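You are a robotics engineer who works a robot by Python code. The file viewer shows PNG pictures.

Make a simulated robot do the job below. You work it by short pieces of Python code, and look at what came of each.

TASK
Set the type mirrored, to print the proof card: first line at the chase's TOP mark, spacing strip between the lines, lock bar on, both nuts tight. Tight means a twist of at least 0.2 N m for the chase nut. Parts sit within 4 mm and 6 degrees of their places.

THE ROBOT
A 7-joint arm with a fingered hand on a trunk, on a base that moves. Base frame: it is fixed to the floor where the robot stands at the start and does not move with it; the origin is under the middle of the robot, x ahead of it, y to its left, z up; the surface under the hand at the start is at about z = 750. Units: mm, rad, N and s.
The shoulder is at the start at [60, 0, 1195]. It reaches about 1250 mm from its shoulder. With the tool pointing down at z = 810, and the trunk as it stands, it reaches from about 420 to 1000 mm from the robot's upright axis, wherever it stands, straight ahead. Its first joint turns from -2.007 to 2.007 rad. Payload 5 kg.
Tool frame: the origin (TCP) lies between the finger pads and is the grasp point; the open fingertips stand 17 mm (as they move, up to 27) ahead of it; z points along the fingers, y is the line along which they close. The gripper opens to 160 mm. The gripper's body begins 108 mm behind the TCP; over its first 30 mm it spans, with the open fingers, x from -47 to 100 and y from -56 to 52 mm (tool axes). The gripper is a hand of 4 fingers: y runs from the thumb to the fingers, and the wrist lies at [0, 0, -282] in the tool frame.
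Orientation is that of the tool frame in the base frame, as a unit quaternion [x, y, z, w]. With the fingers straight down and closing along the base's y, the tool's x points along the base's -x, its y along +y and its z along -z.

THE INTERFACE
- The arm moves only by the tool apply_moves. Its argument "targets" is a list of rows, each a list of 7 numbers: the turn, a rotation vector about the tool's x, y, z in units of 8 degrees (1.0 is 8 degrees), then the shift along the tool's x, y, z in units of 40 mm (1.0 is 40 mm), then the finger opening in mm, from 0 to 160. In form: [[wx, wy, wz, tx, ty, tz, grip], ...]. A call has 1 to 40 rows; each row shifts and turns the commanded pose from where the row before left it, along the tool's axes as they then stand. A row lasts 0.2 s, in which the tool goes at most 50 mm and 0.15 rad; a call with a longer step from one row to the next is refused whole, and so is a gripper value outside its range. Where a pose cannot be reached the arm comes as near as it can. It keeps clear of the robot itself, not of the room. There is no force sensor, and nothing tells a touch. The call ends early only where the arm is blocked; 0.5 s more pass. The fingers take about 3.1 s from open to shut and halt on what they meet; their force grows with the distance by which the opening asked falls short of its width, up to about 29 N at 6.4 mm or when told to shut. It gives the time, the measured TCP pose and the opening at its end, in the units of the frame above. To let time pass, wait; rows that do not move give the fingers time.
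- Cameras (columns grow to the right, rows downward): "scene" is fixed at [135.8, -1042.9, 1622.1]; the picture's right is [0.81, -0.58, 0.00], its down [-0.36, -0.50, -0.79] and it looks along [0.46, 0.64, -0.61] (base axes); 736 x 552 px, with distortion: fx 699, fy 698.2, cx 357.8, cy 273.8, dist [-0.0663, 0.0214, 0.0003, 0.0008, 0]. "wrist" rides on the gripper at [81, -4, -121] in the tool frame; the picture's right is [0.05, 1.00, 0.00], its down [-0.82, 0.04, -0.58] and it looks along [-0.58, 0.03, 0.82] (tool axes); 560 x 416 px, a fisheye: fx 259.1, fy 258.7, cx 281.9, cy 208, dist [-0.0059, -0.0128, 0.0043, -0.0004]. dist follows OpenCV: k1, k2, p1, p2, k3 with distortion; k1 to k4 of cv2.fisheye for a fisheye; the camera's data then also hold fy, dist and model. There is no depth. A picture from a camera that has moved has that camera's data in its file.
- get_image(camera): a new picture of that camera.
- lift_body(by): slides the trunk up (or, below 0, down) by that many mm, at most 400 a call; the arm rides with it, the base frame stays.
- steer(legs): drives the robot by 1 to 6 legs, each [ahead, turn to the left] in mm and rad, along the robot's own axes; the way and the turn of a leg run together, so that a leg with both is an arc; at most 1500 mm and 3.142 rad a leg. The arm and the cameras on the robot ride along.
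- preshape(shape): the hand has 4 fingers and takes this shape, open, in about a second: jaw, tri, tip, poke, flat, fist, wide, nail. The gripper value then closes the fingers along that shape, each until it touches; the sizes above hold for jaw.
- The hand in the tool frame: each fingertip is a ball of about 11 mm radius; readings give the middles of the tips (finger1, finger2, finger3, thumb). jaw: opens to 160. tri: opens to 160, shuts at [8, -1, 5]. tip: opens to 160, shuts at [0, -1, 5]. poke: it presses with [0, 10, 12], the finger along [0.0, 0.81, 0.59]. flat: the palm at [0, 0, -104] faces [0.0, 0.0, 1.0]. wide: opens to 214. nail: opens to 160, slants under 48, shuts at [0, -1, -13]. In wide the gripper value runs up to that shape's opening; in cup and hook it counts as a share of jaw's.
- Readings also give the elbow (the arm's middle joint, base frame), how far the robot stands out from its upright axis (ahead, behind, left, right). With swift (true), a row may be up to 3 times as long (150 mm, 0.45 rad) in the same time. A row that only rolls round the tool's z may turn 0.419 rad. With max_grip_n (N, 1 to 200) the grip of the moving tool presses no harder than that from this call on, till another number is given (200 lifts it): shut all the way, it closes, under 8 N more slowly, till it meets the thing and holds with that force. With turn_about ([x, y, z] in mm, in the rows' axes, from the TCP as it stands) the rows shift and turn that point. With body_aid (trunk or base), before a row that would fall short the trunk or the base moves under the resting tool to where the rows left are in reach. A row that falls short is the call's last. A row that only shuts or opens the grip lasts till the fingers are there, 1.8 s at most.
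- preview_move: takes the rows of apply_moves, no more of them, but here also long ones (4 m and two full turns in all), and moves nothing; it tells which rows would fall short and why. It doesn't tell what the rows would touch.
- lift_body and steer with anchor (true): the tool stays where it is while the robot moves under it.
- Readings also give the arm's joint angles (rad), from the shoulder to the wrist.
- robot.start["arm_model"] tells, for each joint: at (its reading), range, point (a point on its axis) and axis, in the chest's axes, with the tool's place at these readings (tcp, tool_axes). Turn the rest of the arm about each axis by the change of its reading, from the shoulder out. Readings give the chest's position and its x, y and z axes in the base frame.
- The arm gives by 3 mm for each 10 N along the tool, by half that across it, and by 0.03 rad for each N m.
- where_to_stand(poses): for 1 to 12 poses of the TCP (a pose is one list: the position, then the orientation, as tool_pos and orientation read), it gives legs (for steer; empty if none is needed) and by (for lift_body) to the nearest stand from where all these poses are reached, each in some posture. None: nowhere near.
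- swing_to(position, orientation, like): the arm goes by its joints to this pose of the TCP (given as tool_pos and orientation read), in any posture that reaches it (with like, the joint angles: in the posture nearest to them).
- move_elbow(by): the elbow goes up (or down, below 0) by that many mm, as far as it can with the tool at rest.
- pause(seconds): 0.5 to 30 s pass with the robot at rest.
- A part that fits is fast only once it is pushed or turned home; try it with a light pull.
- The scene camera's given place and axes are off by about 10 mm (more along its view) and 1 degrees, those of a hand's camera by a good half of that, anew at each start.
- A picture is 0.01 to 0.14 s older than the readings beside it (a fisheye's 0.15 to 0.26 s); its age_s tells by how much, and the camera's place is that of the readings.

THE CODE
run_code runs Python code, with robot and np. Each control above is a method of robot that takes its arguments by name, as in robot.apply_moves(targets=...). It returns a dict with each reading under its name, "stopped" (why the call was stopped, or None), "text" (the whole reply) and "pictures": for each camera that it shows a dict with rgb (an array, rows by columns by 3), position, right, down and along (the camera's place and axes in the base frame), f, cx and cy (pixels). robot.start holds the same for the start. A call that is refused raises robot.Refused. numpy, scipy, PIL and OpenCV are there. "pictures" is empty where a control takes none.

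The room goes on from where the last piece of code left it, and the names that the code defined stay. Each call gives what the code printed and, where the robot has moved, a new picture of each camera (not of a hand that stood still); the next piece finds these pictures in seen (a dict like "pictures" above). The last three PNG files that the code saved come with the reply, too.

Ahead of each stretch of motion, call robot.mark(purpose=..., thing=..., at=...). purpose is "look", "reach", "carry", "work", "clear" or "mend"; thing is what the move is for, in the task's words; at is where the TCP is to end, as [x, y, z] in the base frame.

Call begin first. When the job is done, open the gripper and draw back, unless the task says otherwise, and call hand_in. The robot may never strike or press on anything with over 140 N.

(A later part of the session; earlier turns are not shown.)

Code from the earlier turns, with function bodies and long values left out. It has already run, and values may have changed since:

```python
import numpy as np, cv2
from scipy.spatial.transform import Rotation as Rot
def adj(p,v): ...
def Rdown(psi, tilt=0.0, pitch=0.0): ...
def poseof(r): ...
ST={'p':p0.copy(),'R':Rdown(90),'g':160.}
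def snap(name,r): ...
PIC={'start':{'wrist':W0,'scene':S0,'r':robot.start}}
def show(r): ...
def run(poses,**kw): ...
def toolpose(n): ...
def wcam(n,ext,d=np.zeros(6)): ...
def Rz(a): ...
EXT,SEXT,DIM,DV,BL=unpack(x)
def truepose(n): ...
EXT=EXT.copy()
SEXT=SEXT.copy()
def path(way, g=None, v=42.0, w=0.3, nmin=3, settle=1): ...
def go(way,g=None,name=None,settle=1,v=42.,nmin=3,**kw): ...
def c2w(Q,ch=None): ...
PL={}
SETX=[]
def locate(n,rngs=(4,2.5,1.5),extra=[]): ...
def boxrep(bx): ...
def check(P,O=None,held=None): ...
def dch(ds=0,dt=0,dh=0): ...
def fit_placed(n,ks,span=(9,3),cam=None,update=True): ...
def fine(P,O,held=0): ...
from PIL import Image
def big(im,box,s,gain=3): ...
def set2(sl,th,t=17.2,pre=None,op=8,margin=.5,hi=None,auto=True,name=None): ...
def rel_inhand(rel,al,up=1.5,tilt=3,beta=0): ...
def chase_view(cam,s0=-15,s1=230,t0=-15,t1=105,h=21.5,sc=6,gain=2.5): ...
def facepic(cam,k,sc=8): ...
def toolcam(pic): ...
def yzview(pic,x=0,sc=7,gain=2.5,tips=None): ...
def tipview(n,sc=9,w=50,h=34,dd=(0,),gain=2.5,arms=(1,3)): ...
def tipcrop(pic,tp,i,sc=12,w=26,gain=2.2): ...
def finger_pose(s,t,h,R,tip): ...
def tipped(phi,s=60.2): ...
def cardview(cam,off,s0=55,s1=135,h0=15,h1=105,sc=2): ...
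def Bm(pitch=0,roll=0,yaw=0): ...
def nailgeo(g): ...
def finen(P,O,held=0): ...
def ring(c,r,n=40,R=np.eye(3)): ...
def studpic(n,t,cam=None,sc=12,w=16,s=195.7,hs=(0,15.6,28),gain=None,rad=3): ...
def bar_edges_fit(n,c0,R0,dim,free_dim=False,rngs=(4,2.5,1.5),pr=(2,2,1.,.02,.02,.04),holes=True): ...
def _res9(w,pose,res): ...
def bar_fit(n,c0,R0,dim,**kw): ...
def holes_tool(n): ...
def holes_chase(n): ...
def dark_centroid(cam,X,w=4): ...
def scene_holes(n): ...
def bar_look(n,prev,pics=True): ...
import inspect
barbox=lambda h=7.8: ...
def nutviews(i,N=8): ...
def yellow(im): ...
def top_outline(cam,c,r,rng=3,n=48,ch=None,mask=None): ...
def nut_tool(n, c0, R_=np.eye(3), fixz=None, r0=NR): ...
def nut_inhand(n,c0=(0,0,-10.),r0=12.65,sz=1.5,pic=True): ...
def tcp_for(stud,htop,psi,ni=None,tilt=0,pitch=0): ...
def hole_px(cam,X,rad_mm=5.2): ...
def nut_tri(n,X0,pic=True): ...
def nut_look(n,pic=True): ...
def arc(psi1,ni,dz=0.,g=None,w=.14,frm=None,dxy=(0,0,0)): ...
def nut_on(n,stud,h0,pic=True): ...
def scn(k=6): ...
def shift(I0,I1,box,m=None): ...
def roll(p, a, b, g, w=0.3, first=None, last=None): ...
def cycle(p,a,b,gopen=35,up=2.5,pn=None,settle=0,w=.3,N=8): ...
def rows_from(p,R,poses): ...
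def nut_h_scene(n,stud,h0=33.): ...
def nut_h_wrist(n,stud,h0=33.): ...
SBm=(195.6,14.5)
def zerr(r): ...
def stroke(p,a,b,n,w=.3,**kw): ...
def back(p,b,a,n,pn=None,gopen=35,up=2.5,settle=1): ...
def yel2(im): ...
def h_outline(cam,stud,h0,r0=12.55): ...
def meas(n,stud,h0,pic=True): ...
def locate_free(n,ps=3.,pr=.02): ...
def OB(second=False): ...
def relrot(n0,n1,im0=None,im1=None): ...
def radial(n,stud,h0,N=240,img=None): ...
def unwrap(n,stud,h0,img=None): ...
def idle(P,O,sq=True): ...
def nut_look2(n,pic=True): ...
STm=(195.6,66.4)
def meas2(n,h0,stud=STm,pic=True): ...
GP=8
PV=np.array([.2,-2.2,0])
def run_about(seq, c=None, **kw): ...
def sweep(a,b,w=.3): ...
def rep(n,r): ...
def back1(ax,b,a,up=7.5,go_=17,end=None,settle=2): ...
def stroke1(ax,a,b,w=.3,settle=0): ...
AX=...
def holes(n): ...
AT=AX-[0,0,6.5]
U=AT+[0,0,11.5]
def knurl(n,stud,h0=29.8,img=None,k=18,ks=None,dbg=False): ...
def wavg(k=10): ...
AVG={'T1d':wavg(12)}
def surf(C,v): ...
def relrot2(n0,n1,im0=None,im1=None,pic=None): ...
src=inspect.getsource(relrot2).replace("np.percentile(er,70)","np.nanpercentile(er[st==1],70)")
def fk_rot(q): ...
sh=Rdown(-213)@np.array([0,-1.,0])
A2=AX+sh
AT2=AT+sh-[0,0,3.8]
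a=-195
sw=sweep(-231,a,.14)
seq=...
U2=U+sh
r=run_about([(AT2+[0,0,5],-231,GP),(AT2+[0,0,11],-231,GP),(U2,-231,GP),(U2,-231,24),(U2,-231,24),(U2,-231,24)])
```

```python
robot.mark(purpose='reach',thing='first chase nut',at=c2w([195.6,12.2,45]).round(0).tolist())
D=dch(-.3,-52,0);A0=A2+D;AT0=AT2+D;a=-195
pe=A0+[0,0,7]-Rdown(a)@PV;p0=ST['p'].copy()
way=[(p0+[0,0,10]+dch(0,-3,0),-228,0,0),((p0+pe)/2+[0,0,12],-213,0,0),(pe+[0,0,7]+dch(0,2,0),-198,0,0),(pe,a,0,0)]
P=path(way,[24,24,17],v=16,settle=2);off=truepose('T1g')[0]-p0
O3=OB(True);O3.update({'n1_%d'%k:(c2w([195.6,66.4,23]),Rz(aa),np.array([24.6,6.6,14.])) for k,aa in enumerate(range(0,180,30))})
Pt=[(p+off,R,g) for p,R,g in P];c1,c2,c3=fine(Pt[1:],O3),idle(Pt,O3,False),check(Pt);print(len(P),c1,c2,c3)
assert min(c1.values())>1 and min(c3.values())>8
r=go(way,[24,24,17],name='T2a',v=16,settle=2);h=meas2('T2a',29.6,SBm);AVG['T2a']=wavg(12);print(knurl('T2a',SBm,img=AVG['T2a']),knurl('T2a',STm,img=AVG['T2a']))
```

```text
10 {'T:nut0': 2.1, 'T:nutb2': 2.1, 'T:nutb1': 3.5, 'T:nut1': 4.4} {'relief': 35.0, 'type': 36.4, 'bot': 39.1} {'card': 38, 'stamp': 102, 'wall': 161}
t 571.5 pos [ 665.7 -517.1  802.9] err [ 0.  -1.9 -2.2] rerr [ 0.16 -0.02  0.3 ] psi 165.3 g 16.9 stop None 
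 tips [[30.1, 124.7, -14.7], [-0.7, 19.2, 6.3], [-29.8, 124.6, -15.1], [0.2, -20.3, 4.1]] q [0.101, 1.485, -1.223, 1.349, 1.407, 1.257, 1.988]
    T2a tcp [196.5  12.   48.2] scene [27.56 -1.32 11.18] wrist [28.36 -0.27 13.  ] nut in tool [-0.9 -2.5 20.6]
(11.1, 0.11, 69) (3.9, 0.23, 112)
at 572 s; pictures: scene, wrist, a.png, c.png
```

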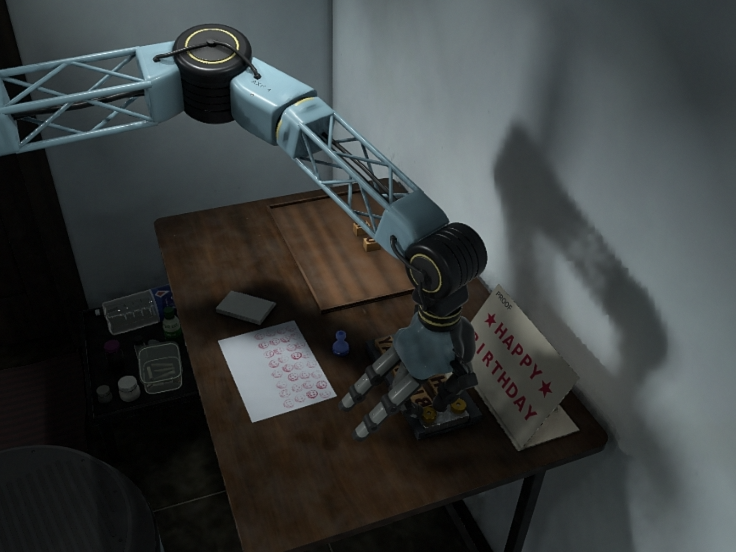

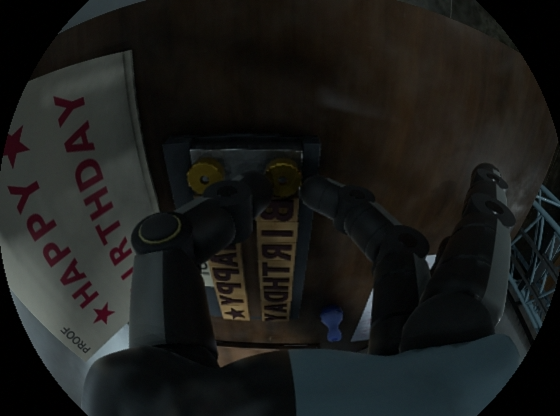

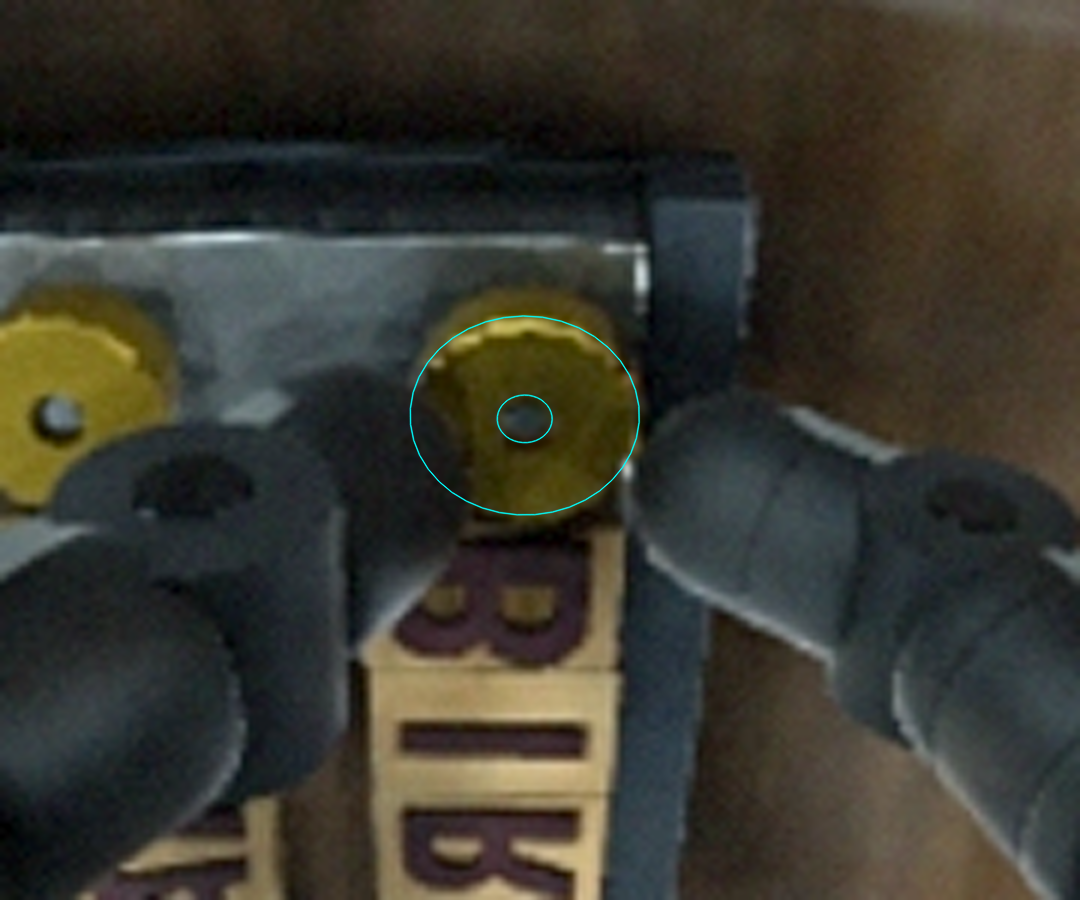

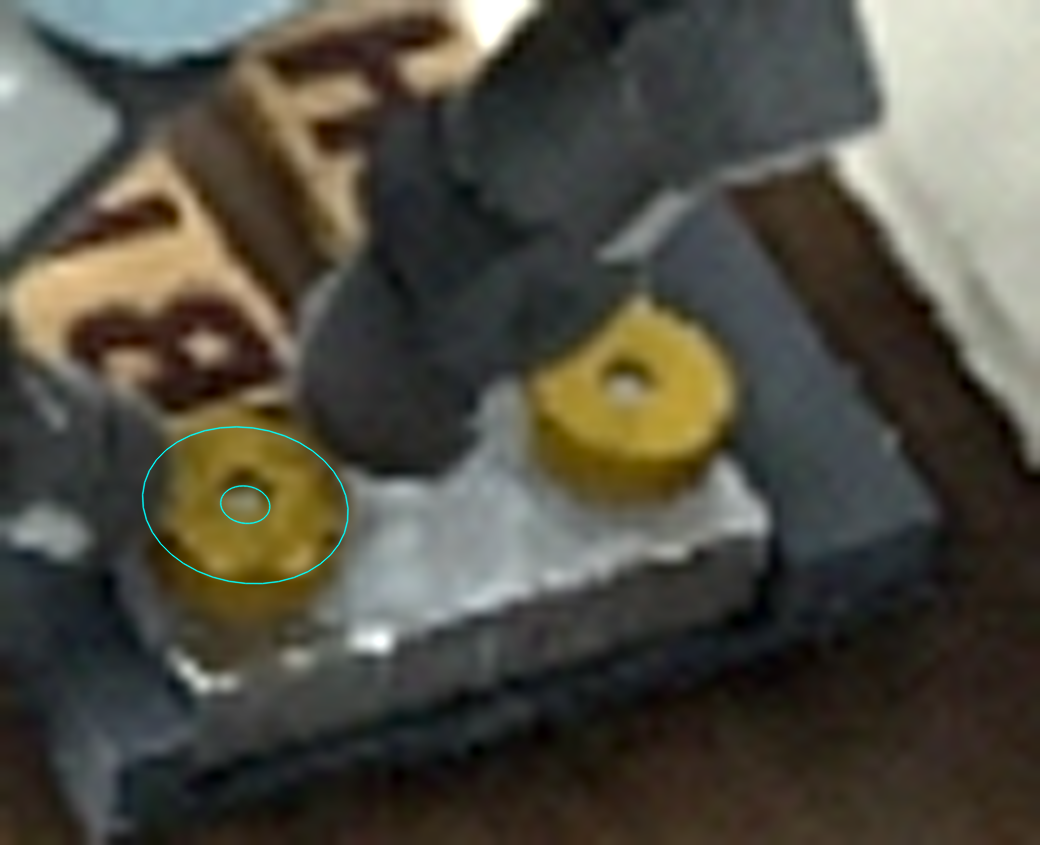

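```python
robot.mark(purpose='work',thing='first chase nut',at=c2w([195.6,12.2,44]).round(0).tolist())
sh=Rdown(-205)@np.array([-.6,-.2,0]);A0=A0+sh;AT0=AT0+sh+[0,0,.3];b=-240
seq=[(A0+[0,0,5.],a,GP),(A0+[0,0,2.],a,GP),(A0,a,GP),(A0,a,GP)]+[(A0+(AT0-A0)*u,a,GP) for u in(.3,.6,.85,1,1)]
r=run_about(seq);rep('T2b',r);snap('T2b',r)
assert not r['stopped'] and 8<(poseof(r)[0]-ST['p'])[2]<15
r=run_about([(AT0,ps,GP) for ps in sweep(a,b,.11)]+[(AT0,b,GP)]*2);rep('T2c',r);snap('T2c',r);locate('T2c');AVG['T2c']=wavg(6)
robot.mark(purpose='clear',thing='first chase nut',at=(ST['p']+[0,0,16]).round(0).tolist())
U0=AT0+[0,0,15.8]
r=run_about([(AT0+[0,0,5],b,GP),(AT0+[0,0,11],b,GP),(U0,b,GP),(U0,b,24),(U0,b,24),(U0,b,24)]);rep('T2d',r);snap('T2d',r);locate('T2d');AVG['T2d']=wavg(12)
print('springback',relrot2('T2c','T2d',AVG['T2c'],AVG['T2d']),np.degrees(Rot.from_matrix(toolpose('T2d')[1]@toolpose('T2c')[1].T).as_rotvec()).round(2),np.degrees(Rot.from_matrix(fk_rot(PIC['T2d']['r']['joint angles'])@fk_rot(PIC['T2c']['r']['joint angles']).T).as_rotvec()).round(2))
print('knurl nut0',knurl('T2d',SBm,img=AVG['T2d']),'nut1',knurl('T2d',STm,img=AVG['T2d']))
h=meas2('T2d',29.6,SBm)
```

```text
T2b t 573.7 err [-0.7 -2.6 11.7] rerr [-0.06 -0.48  0.3 ] g 12.7 tips [-0.1, 13.1, 4.5] [0.3, -13.0, 2.0] idle 95.6 q [0.103, 1.487, -1.215, 1.347, 1.41, 1.244, 1.988] None
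T2c t 576.4 err [ 2.2 -0.4 11.8] rerr [-0.21 -0.53  0.85] g 11.3 tips [0.1, 12.3, 4.4] [0.3, -13.0, 2.0] idle 95.6 q [0.093, 1.506, -1.241, 1.347, 1.436, 1.262, 2.765] None
T2d t 578.2 err [-0.9 -2.3 -2.2] rerr [ 0.25 -0.05  0.13] g 24.5 tips [0.1, 23.0, 5.3] [0.6, -24.7, 3.6] idle 124.9 q [0.093, 1.531, -1.262, 1.34, 1.456, 1.286, 2.777] None
springback (array([-2.34, -0.64,  1.93]), array([ 0.983,  0.492, -0.976]), 89, 102, np.float64(0.13)) [ 0.48  0.39 -0.8 ] [ 0.44  0.55 -0.7 ]
knurl nut0 (1.5, 0.09, 188) nut1 (0.0, 0.0, 0)
    T2d tcp [192.8  10.9  47.3] scene [27.94  1.21 12.25] wrist [29.18  1.77 12.59] nut in tool [-0.6 -4.6 19.3]
at 578 s; pictures: scene, wrist, a.png, c.png
```

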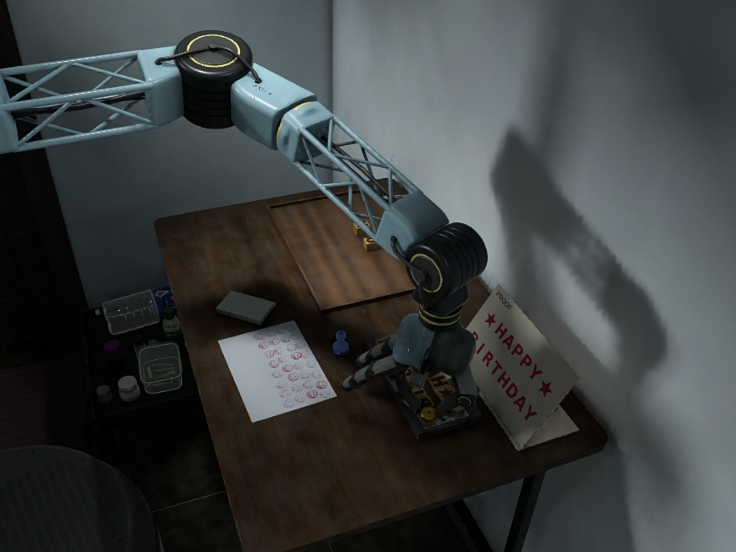

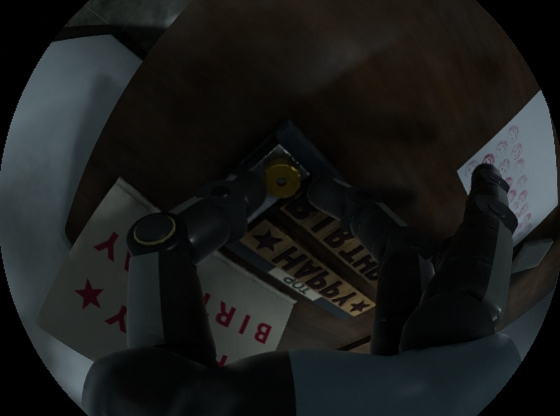

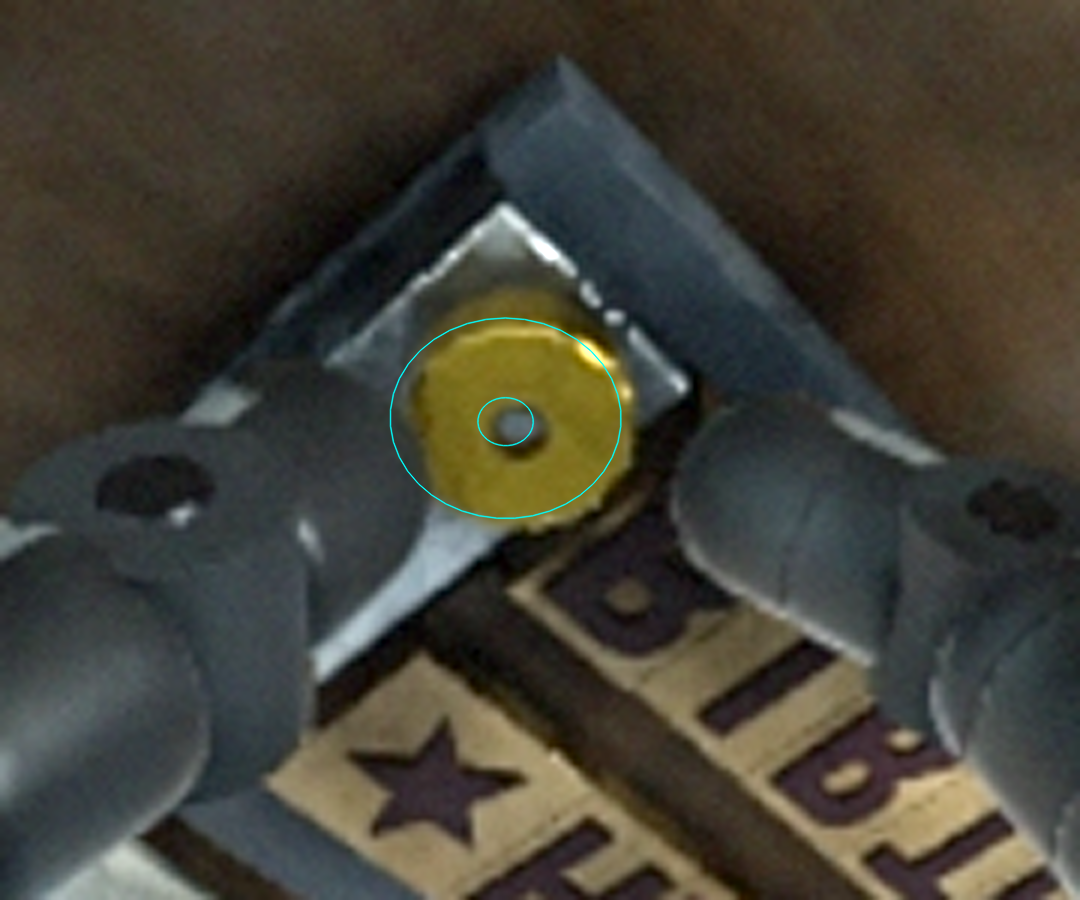

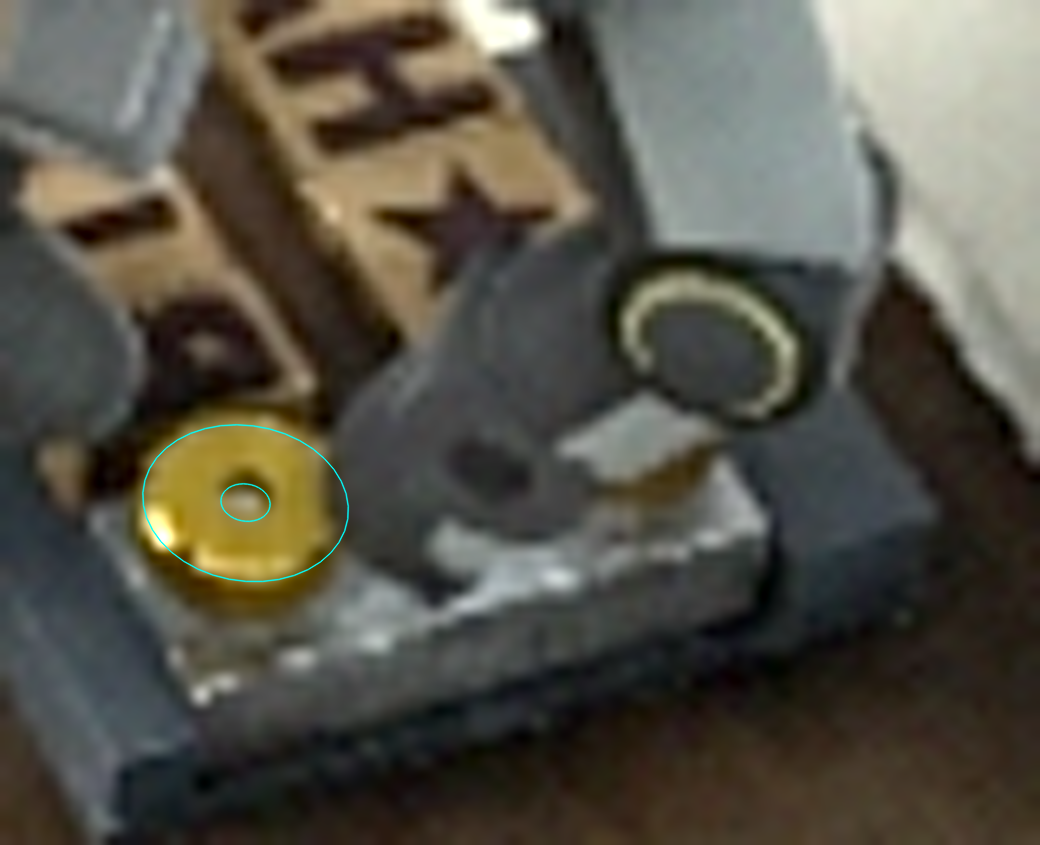

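```python
pe=c2w([70,10,185]);robot.mark(purpose='clear',thing='chase',at=pe.round(0).tolist())
p0=ST['p'].copy();way=[(p0+[0,0,28],-240,0,0),(p0+dch(-35,0,90),-238,0,0),(pe,-232,0,0)]
gs=[24,24,60,100,160];P=path(way,gs,v=34,settle=0);P+=[(P[-1][0],P[-1][1],160)]*2
c=check(P[3:],O3);print(len(P),c,robot.preview_move(targets=rows_from(ST['p'],ST['R'],P))['text'][:80])
assert min(c.values())>10
r=run(P);ST['ang']=np.array([-232.,0,0]);show(r);snap('end',r)
S_end=scn(10);W_end=wavg(10)
Image.fromarray(big(S_end,(350,315,500,450),8,2.6)).save('a.png')
Image.fromarray(big(W_end,(130,40,450,330),4,2.6)).save('b.png')
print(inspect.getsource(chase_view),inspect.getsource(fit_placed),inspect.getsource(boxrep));print(PL,len(SETX))
```

```text
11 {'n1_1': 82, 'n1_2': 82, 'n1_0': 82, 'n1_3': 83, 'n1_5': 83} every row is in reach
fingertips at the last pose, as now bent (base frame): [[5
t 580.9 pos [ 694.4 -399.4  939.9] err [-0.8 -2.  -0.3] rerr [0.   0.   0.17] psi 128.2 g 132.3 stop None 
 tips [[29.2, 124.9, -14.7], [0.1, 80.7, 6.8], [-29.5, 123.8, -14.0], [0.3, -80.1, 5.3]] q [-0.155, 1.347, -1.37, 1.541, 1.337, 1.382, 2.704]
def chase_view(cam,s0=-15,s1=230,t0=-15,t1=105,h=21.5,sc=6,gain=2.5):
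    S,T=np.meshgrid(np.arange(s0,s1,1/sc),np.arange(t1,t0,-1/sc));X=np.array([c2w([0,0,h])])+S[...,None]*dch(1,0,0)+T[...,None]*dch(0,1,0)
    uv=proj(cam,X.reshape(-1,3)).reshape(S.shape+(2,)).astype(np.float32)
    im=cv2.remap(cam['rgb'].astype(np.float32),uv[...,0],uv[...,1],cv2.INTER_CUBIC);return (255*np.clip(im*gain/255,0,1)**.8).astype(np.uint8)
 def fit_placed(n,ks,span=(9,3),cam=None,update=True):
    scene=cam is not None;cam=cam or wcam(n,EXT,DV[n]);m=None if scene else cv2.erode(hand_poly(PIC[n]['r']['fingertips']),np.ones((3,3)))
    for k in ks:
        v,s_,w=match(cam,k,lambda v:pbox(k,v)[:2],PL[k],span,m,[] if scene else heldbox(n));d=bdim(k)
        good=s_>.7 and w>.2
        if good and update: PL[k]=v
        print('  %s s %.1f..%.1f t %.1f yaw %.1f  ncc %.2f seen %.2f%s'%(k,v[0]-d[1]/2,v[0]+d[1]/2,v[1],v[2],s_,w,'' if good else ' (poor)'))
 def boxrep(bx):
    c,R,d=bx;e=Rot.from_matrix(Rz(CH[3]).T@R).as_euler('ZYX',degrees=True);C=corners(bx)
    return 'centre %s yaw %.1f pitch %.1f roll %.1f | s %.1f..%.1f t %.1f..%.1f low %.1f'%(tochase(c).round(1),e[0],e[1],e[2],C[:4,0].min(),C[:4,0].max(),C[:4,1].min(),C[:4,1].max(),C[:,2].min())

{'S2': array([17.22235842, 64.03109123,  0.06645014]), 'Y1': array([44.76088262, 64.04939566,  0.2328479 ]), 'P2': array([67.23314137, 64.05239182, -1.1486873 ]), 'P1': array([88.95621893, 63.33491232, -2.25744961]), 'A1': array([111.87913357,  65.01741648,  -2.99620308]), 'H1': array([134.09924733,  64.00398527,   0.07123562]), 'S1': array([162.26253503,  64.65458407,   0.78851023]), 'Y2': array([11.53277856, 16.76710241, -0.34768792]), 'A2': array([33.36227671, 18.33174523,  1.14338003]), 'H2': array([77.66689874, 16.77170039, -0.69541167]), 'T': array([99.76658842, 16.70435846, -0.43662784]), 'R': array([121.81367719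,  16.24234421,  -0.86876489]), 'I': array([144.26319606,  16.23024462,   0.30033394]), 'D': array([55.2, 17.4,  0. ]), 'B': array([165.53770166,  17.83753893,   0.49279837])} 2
at 581 s; pictures: scene, wrist, a.png, b.png
```

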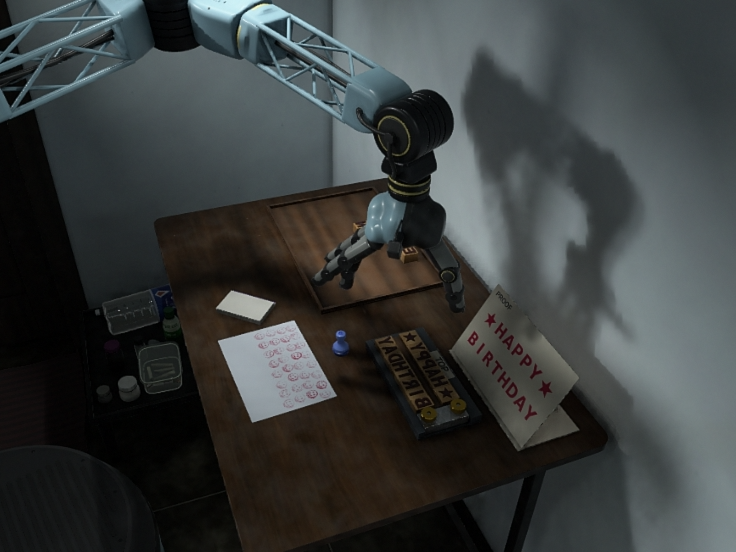

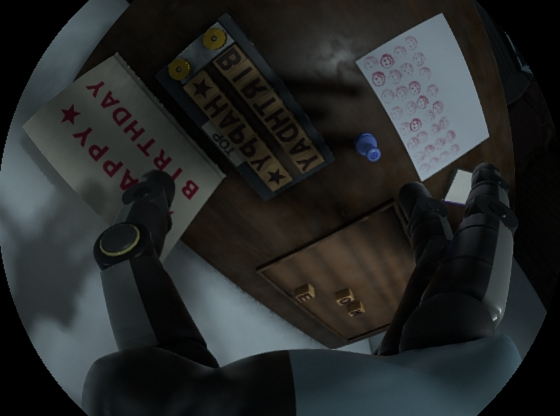

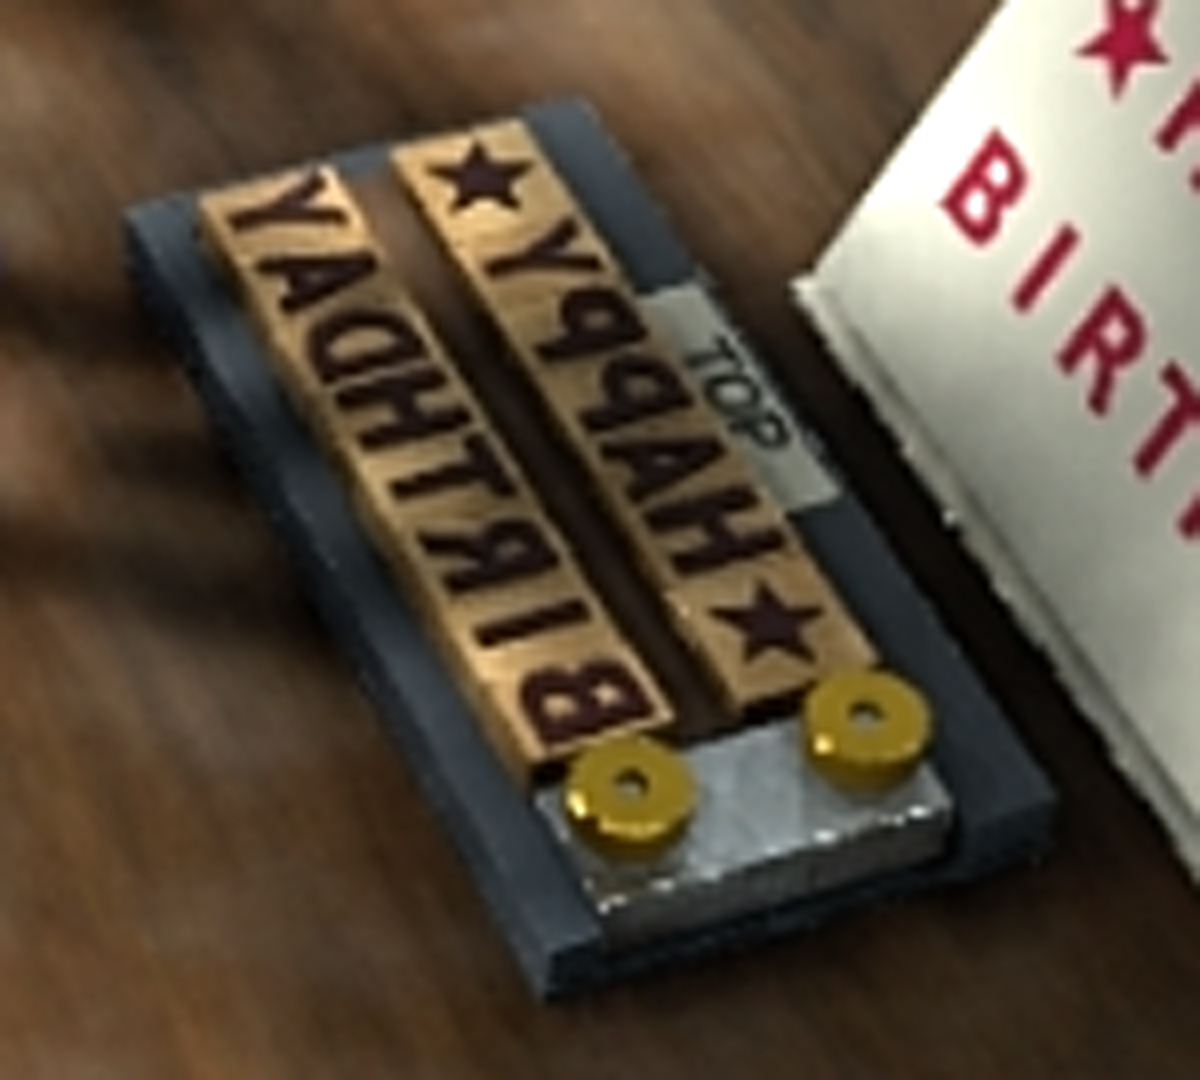

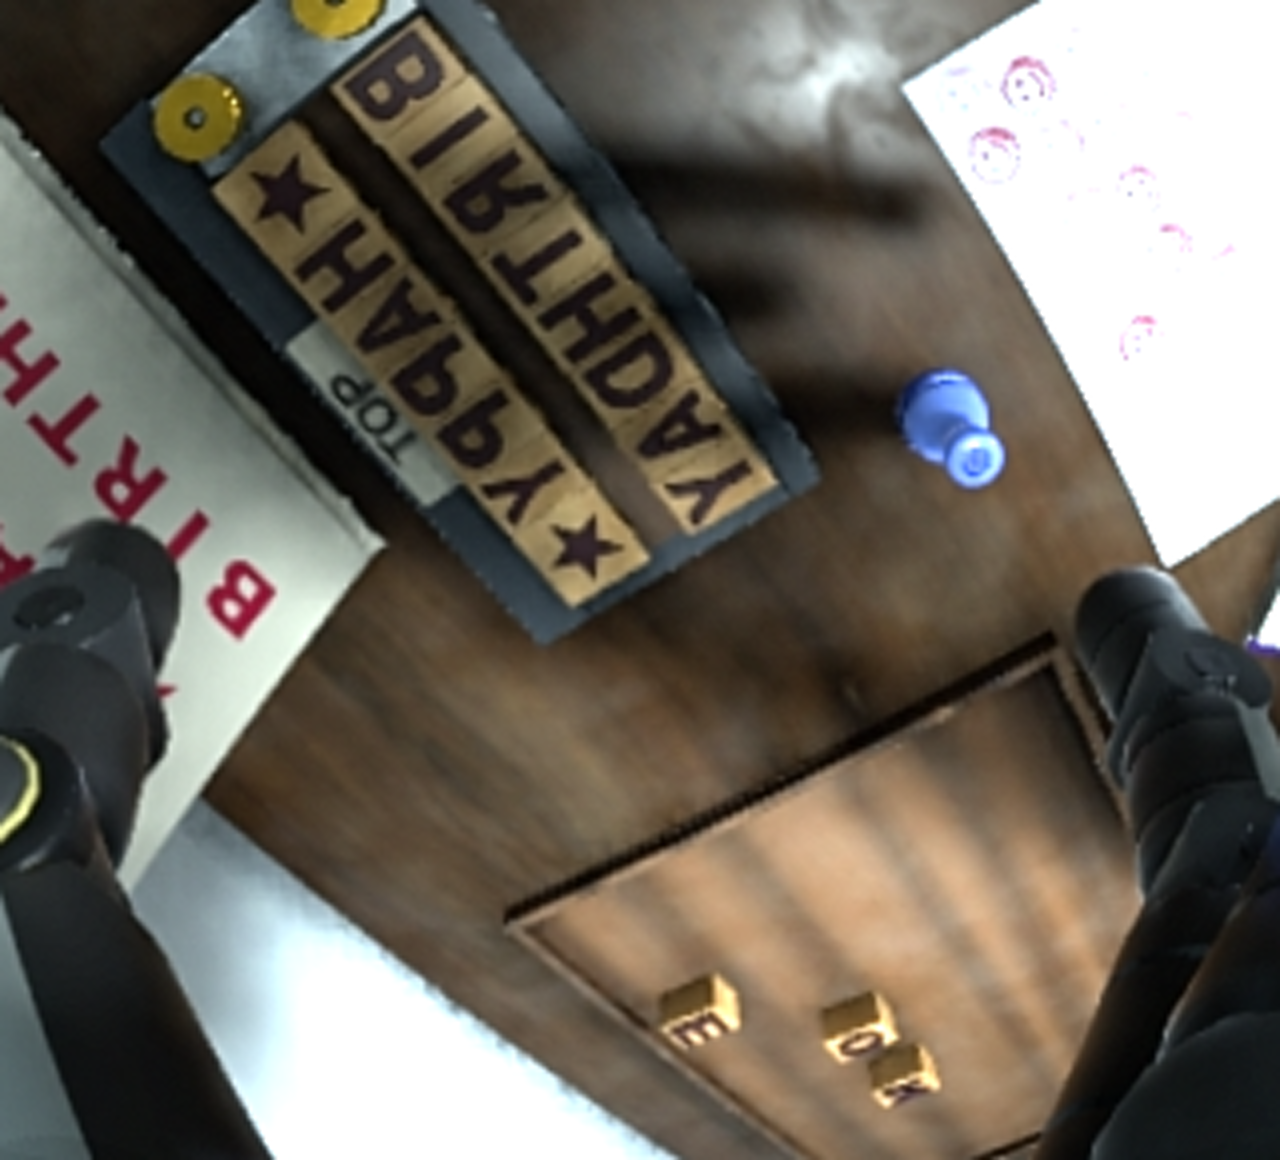

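```python
ob=locate('end');cw=dict(wcam('end',EXT,DV['end']),rgb=W_end);cs=dict(adj(PIC['end']['scene'],SEXT),rgb=S_end)
v1,v2=chase_view(cw,sc=5),chase_view(cs,sc=5)
Image.fromarray(np.vstack([v1,v2[:,::-1]])).save('a.png')
PL0={k:v.copy() for k,v in PL.items()}
order=['S2','Y1','P2','P1','A1','H1','S1','Y2','A2','D','H2','T','R','I','B']
try: fit_placed('end',order,span=(3,3),update=False)
except Exception as e: print('wrist fit',e)
for st in(SBm,STm): print('nut',st,h_outline(cs,st,29.5).round(2),h_outline(cw,st,29.5).round(2))
S0=PIC['start']['scene']['rgb']
for nm,bx in(('card',(500,310,560,420)),('stamp',(332,328,350,358)),('paper',(250,330,330,410)),('pad',(215,290,277,325)),('tray',(318,295,360,315)),('chase',(410,430,430,442))): print(nm,shift(S0,S_end,bx))
Image.fromarray(np.hstack([big(S0,(190,180,600,460),1.6,2.2),big(S_end,(190,180,600,460),1.6,2.2)])).save('b.png')
```

```text
S2 s 0.6..33.4 t 64.1 yaw 0.2  ncc 0.87 seen 1.00
  Y1 s 33.5..55.3 t 64.1 yaw 0.4  ncc 0.90 seen 1.00
  P2 s 55.7..77.5 t 64.2 yaw -1.8  ncc 0.88 seen 1.00
  P1 s 77.8..99.7 t 64.1 yaw -0.7  ncc 0.89 seen 1.00
  A1 s 99.3..121.2 t 65.9 yaw 1.0  ncc 0.68 seen 1.00 (poor)
  H1 s 122.3..144.1 t 64.2 yaw 0.2  ncc 0.87 seen 1.00
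  S1 s 144.7..177.6 t 64.7 yaw 0.8  ncc 0.87 seen 1.00
  Y2 s 0.5..22.3 t 17.1 yaw -0.4  ncc 0.89 seen 1.00
  A2 s 22.2..44.0 t 18.1 yaw -0.1  ncc 0.78 seen 1.00
  D s 44.0..65.9 t 17.3 yaw 2.0  ncc 0.83 seen 1.00
  H2 s 66.4..88.2 t 17.3 yaw -0.9  ncc 0.84 seen 1.00
  T s 88.4..110.3 t 17.5 yaw 0.3  ncc 0.91 seen 1.00
  R s 110.6..132.4 t 17.2 yaw -1.1  ncc 0.86 seen 1.00
  I s 132.8..154.7 t 16.7 yaw 0.3  ncc 0.94 seen 1.00
  B s 154.2..176.0 t 18.0 yaw -0.8  ncc 0.89 seen 1.00
nut (195.6, 14.5) [28.34  0.19 12.99] [27.04  0.27 12.44]
nut (195.6, 66.4) [28.88 -0.56 12.62] [27.97  0.46 12.81]
card [0.   0.   0.98]
stamp [ 0.02 -0.    0.97]
paper [ 0.   -0.    1.01]
pad [-0.06 -0.12  0.83]
tray [-0.08 -0.2   1.18]
chase [0.06 0.19 1.  ]
at 581 s; pictures: a.png, b.png
```

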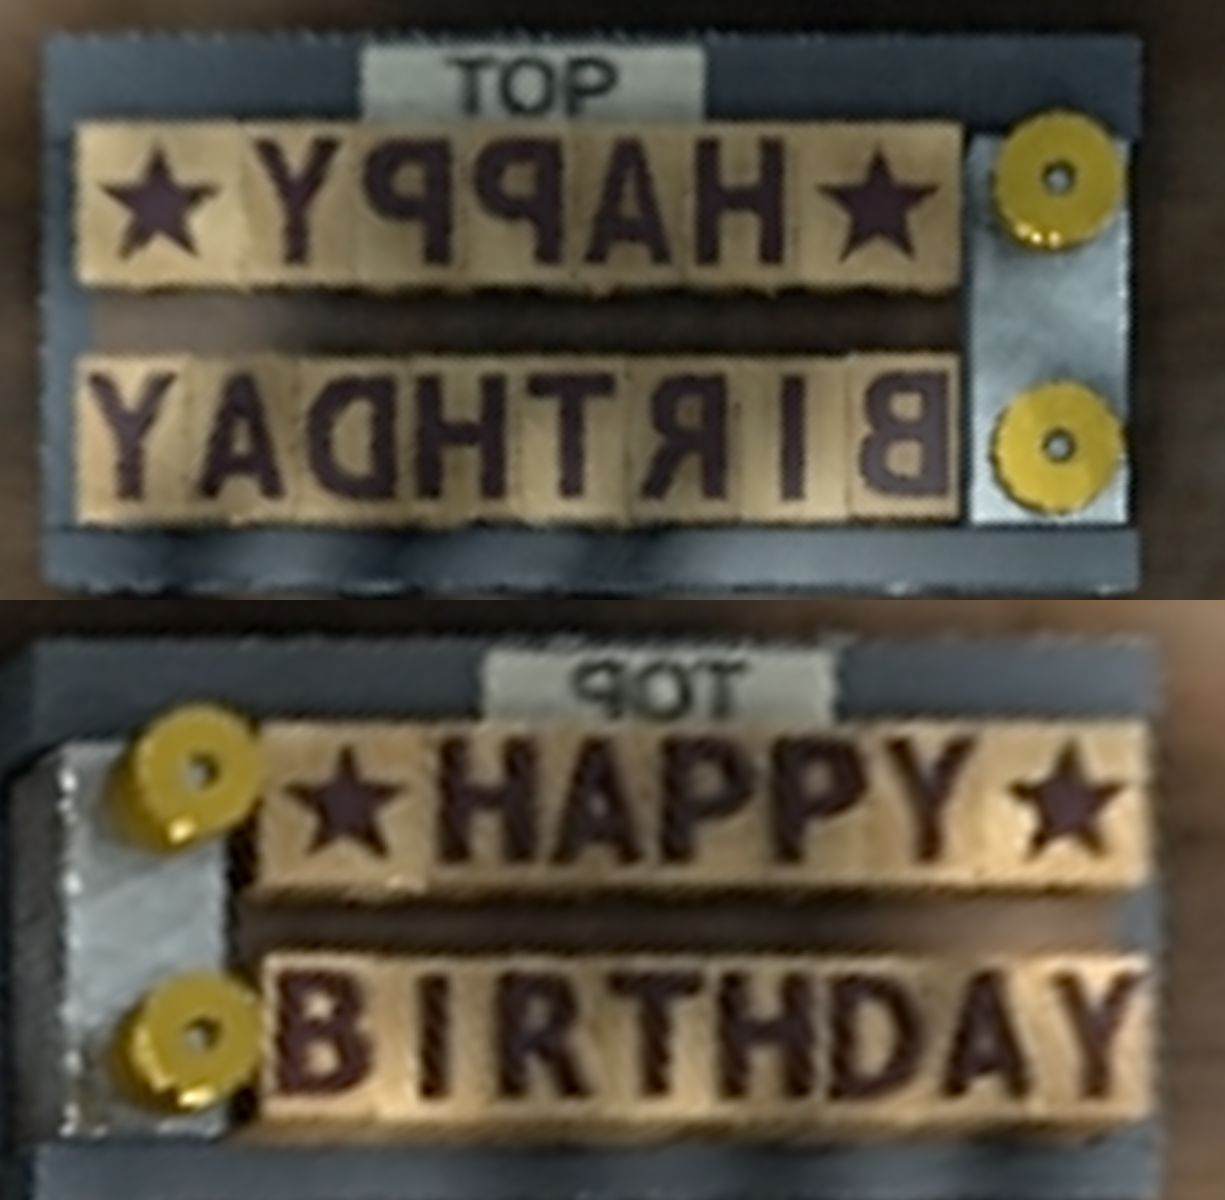

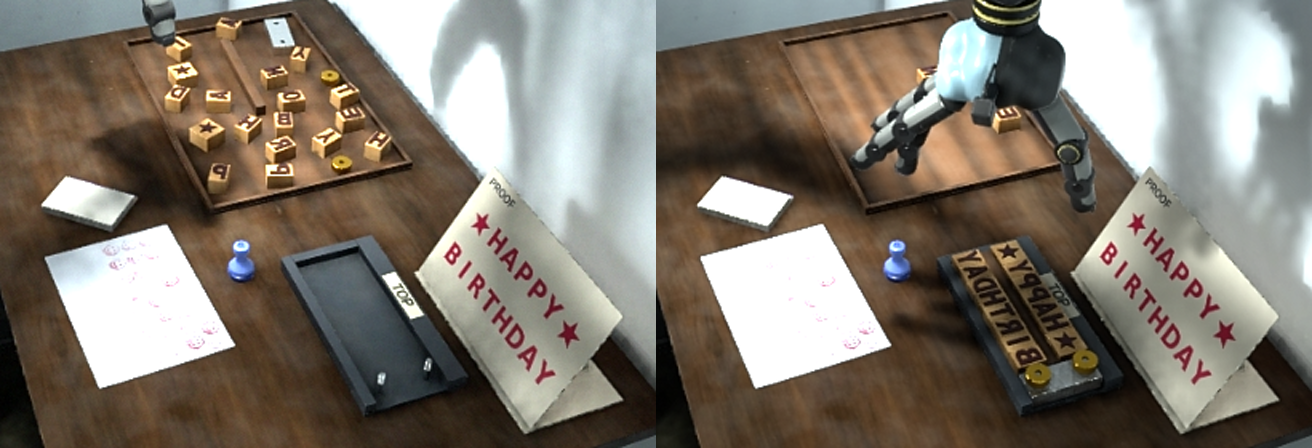

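Request:
hand_in()

```text
Handed in.
```

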